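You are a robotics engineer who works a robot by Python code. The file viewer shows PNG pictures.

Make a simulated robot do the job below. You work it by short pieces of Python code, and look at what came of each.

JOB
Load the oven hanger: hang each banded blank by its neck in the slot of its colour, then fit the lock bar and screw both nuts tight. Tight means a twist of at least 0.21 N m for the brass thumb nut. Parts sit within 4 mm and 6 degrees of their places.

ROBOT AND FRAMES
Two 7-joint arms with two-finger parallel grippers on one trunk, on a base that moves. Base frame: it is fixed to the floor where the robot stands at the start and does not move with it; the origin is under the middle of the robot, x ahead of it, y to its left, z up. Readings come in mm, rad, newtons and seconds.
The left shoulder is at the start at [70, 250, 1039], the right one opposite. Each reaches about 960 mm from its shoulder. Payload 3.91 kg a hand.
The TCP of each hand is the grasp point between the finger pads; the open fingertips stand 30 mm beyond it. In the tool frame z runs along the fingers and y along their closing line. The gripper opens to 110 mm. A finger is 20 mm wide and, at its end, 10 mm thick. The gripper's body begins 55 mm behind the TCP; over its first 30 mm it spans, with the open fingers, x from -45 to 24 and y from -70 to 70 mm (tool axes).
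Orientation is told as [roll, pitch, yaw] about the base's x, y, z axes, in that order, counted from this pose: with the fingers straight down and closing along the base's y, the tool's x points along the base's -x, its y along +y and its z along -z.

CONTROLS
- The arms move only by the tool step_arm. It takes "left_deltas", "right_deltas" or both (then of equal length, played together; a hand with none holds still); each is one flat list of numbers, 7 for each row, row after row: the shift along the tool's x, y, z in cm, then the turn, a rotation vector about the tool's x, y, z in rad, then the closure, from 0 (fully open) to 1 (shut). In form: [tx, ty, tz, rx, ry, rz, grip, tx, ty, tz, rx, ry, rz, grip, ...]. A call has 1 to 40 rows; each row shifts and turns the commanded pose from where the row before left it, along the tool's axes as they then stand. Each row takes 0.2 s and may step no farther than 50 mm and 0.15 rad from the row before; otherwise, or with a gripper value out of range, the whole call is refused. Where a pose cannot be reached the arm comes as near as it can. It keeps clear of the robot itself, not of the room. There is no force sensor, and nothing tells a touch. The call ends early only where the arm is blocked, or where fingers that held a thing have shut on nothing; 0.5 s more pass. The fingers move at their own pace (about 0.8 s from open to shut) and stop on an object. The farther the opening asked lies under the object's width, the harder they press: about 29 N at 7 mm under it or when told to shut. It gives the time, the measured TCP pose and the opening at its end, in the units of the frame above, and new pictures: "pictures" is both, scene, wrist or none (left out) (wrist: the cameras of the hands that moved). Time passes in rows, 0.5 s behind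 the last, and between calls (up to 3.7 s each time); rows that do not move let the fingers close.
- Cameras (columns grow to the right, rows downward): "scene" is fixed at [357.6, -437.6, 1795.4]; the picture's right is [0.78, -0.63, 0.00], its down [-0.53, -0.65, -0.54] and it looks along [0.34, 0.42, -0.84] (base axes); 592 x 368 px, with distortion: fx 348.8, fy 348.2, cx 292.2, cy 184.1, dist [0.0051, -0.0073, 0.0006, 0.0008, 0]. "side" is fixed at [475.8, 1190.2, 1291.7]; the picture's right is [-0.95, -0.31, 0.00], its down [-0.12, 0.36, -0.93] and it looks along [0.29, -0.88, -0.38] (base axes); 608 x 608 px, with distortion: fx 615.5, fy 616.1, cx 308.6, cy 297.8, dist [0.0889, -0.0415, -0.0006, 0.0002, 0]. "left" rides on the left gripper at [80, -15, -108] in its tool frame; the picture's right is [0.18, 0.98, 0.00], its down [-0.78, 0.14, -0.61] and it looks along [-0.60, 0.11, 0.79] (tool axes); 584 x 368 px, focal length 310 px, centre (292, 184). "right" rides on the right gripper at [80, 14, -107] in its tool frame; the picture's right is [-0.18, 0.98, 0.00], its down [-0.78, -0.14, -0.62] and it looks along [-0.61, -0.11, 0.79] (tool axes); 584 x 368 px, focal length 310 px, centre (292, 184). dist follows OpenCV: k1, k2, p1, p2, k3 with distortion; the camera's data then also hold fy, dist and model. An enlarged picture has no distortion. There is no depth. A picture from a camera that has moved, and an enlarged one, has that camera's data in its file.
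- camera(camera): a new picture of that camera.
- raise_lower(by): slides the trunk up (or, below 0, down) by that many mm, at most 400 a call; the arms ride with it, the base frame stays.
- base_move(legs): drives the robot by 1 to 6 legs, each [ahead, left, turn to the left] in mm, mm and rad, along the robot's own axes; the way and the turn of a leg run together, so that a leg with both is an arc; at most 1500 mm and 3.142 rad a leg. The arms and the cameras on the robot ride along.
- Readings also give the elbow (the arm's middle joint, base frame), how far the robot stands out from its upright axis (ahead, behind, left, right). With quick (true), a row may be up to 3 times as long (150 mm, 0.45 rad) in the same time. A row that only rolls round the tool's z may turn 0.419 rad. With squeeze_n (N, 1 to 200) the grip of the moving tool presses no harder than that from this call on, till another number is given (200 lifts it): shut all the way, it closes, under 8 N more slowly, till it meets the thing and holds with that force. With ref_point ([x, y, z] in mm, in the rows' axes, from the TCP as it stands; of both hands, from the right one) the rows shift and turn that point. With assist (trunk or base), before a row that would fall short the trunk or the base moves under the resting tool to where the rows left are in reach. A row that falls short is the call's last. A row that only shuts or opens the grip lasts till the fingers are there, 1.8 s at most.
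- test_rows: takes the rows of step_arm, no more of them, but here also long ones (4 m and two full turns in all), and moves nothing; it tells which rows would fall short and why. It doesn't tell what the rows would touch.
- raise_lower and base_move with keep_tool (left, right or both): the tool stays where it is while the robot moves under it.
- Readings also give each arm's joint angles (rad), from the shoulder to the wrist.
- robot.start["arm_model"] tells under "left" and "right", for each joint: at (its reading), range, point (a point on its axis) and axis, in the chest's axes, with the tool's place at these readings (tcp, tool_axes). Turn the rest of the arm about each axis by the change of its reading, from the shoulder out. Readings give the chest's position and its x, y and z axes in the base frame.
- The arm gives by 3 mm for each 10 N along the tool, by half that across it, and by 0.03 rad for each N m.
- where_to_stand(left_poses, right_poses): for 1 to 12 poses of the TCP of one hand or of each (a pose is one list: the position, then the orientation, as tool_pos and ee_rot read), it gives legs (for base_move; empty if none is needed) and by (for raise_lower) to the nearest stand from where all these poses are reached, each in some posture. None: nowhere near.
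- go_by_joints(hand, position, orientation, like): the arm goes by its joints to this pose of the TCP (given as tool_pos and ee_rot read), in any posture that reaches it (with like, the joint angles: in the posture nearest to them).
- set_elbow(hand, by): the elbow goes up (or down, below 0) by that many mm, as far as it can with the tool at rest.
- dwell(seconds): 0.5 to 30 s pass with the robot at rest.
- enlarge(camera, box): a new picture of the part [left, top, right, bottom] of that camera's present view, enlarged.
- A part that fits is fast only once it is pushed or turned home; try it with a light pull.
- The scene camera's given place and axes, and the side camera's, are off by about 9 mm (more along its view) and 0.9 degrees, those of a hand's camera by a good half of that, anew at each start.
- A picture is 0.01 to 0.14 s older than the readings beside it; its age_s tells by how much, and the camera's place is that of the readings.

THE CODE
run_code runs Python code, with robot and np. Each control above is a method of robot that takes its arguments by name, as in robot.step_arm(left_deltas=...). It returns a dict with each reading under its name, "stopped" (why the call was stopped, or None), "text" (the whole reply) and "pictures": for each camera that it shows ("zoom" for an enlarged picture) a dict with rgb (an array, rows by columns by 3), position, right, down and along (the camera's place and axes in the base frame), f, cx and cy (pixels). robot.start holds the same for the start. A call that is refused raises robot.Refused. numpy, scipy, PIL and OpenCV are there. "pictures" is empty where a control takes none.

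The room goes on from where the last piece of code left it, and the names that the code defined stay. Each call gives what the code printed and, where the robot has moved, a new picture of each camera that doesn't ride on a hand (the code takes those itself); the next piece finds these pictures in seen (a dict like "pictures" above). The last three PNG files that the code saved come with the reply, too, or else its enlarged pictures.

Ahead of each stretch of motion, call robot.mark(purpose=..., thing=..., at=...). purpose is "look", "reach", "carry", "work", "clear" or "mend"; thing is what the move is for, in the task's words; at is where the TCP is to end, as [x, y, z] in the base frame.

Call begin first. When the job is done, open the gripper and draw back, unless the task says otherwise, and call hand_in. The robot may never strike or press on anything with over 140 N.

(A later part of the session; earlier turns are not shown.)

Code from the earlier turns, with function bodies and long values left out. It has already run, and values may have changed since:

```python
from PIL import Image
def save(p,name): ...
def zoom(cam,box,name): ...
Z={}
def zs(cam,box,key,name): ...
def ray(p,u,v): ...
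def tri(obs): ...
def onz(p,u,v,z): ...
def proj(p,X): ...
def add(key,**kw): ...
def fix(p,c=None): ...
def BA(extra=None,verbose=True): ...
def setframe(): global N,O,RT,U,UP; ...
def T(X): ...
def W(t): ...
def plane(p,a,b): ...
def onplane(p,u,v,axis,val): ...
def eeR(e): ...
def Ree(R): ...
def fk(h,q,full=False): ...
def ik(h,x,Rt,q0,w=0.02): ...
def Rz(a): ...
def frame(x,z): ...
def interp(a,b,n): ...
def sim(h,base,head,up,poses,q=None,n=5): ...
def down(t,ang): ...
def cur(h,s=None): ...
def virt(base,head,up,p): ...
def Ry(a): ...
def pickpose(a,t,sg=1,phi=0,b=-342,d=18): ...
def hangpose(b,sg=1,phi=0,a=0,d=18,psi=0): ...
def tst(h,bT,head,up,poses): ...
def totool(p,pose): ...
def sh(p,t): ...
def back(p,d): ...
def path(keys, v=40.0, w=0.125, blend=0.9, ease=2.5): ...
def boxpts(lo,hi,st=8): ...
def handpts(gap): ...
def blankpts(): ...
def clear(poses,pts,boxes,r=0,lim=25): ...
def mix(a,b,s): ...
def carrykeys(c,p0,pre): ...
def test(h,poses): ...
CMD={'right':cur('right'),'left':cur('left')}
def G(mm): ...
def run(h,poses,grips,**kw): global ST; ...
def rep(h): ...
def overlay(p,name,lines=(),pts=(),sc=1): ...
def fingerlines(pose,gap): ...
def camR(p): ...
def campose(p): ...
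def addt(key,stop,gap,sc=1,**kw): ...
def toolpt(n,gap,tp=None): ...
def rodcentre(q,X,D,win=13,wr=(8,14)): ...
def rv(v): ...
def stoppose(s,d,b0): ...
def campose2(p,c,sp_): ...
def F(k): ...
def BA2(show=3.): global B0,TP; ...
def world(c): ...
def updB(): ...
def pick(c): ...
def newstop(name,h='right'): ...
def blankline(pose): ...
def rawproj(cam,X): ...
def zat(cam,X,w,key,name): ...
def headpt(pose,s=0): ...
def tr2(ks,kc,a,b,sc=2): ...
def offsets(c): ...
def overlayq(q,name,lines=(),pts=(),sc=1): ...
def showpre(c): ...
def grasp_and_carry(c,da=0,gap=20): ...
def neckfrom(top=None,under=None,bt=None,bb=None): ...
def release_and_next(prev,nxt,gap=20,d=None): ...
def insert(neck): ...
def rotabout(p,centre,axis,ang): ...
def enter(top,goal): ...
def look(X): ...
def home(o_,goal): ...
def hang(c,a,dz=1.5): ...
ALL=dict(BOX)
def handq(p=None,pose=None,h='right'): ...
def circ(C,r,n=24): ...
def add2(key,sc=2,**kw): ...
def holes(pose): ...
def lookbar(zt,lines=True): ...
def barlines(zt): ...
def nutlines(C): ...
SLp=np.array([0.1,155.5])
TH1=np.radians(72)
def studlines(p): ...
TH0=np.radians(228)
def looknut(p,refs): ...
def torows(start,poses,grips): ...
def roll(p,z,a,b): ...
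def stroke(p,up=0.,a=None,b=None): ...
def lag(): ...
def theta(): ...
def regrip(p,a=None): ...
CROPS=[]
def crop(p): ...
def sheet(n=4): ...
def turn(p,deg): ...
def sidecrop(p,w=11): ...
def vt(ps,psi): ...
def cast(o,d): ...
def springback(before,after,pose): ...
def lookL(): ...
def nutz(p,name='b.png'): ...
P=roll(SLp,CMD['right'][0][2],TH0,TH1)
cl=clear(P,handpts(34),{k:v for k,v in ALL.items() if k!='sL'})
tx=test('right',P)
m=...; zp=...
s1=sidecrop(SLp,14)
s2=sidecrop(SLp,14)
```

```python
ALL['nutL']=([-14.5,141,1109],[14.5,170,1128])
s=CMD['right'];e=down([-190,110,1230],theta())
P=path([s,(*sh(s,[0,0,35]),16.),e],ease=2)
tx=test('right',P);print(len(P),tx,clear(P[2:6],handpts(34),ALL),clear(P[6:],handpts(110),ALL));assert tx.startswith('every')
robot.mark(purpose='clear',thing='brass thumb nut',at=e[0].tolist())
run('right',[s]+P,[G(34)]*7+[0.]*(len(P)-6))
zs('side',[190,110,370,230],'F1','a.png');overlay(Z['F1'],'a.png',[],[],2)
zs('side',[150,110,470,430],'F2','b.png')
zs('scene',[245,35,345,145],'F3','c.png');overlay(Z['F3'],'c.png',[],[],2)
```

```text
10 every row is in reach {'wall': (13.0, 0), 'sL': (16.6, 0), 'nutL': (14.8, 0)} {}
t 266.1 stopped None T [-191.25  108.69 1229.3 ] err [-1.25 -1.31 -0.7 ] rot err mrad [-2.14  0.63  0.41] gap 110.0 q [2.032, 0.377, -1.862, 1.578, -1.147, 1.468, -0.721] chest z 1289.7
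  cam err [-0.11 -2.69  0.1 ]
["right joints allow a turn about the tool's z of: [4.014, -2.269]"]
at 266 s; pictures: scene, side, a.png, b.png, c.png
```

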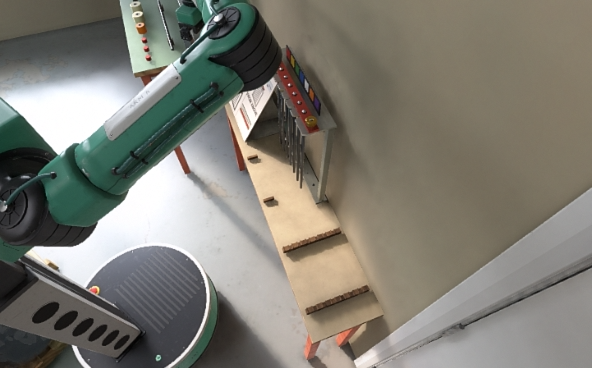

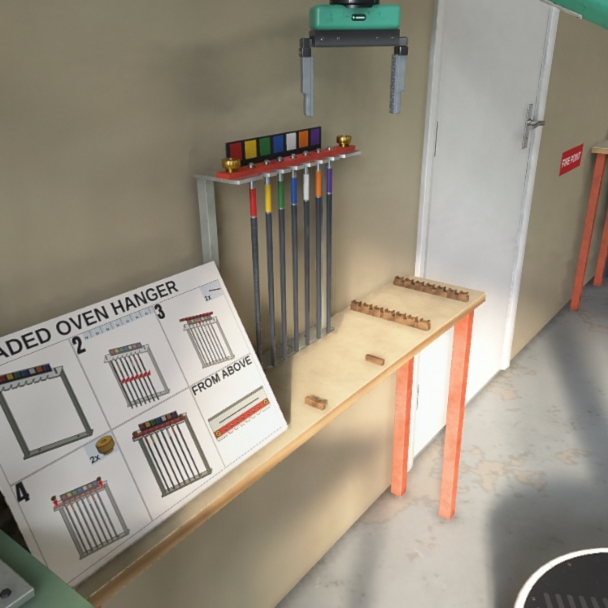

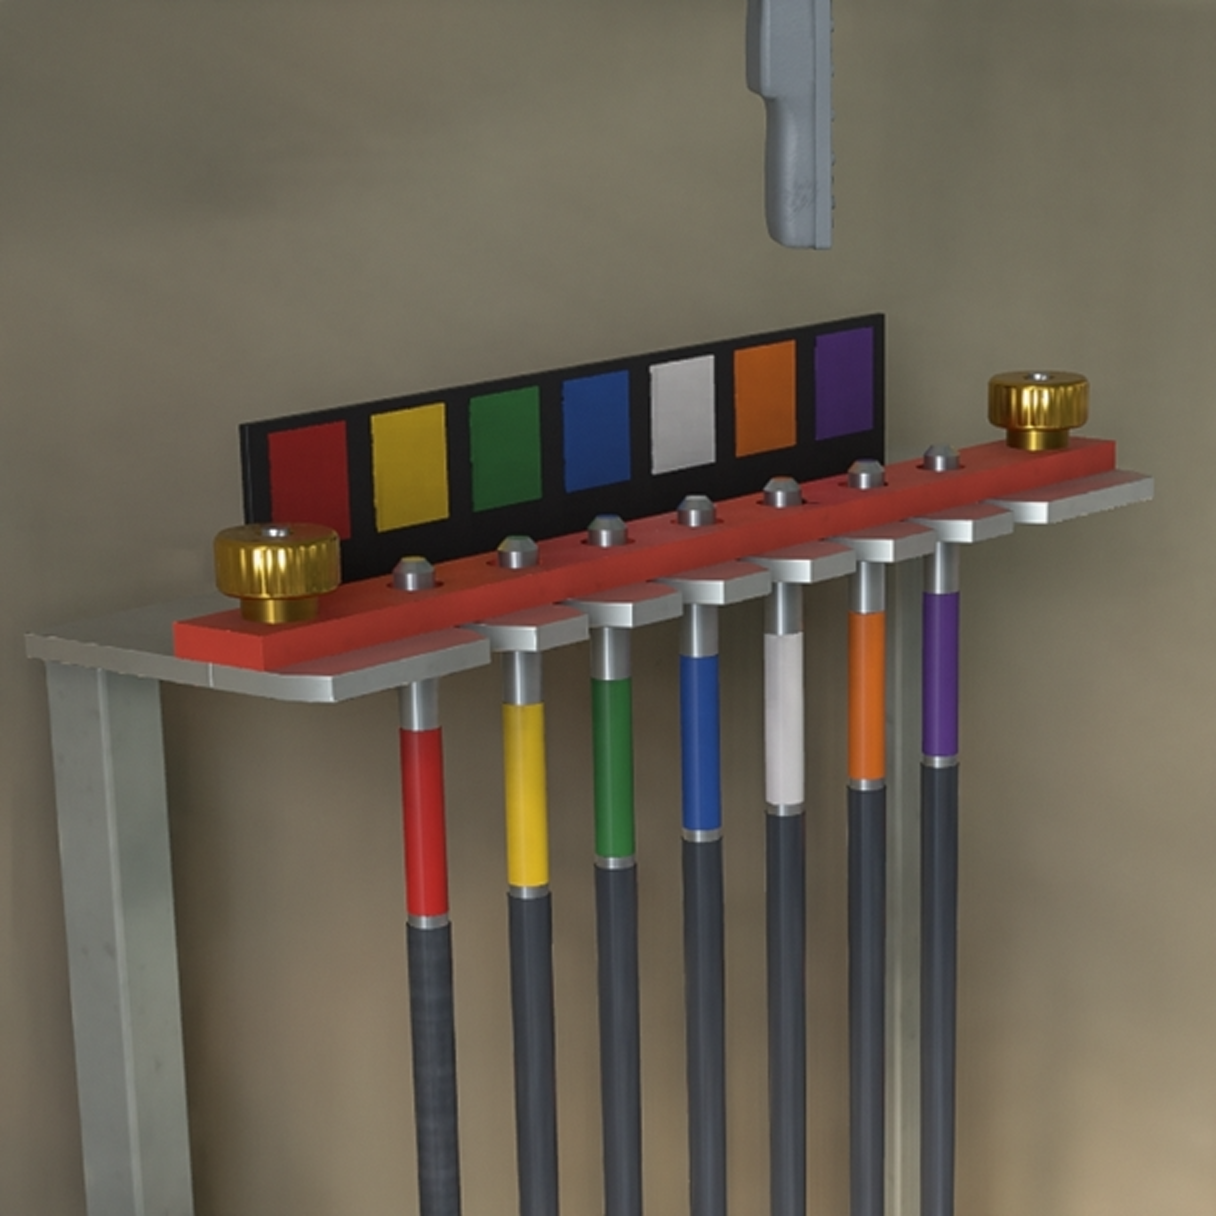

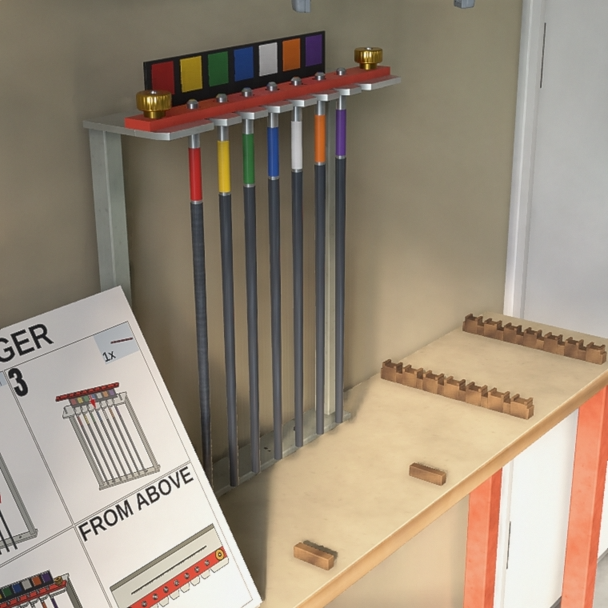

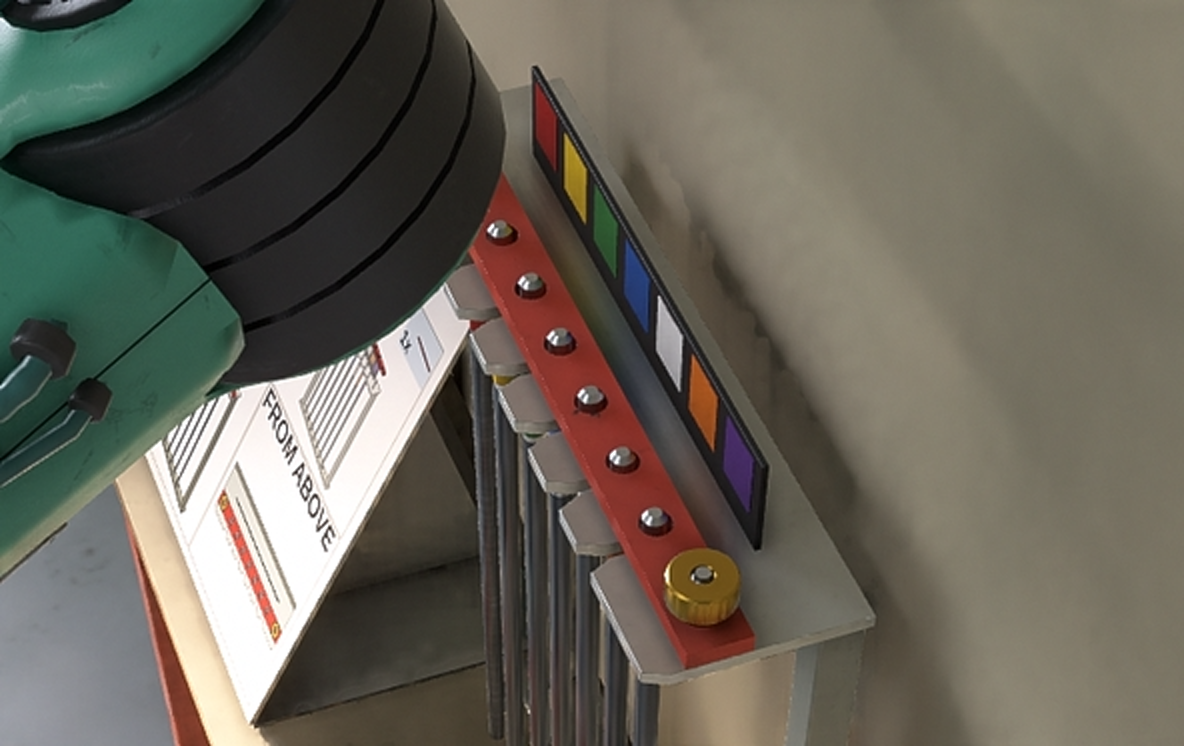

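Request:
hand_in()

```text
Handed in.
```

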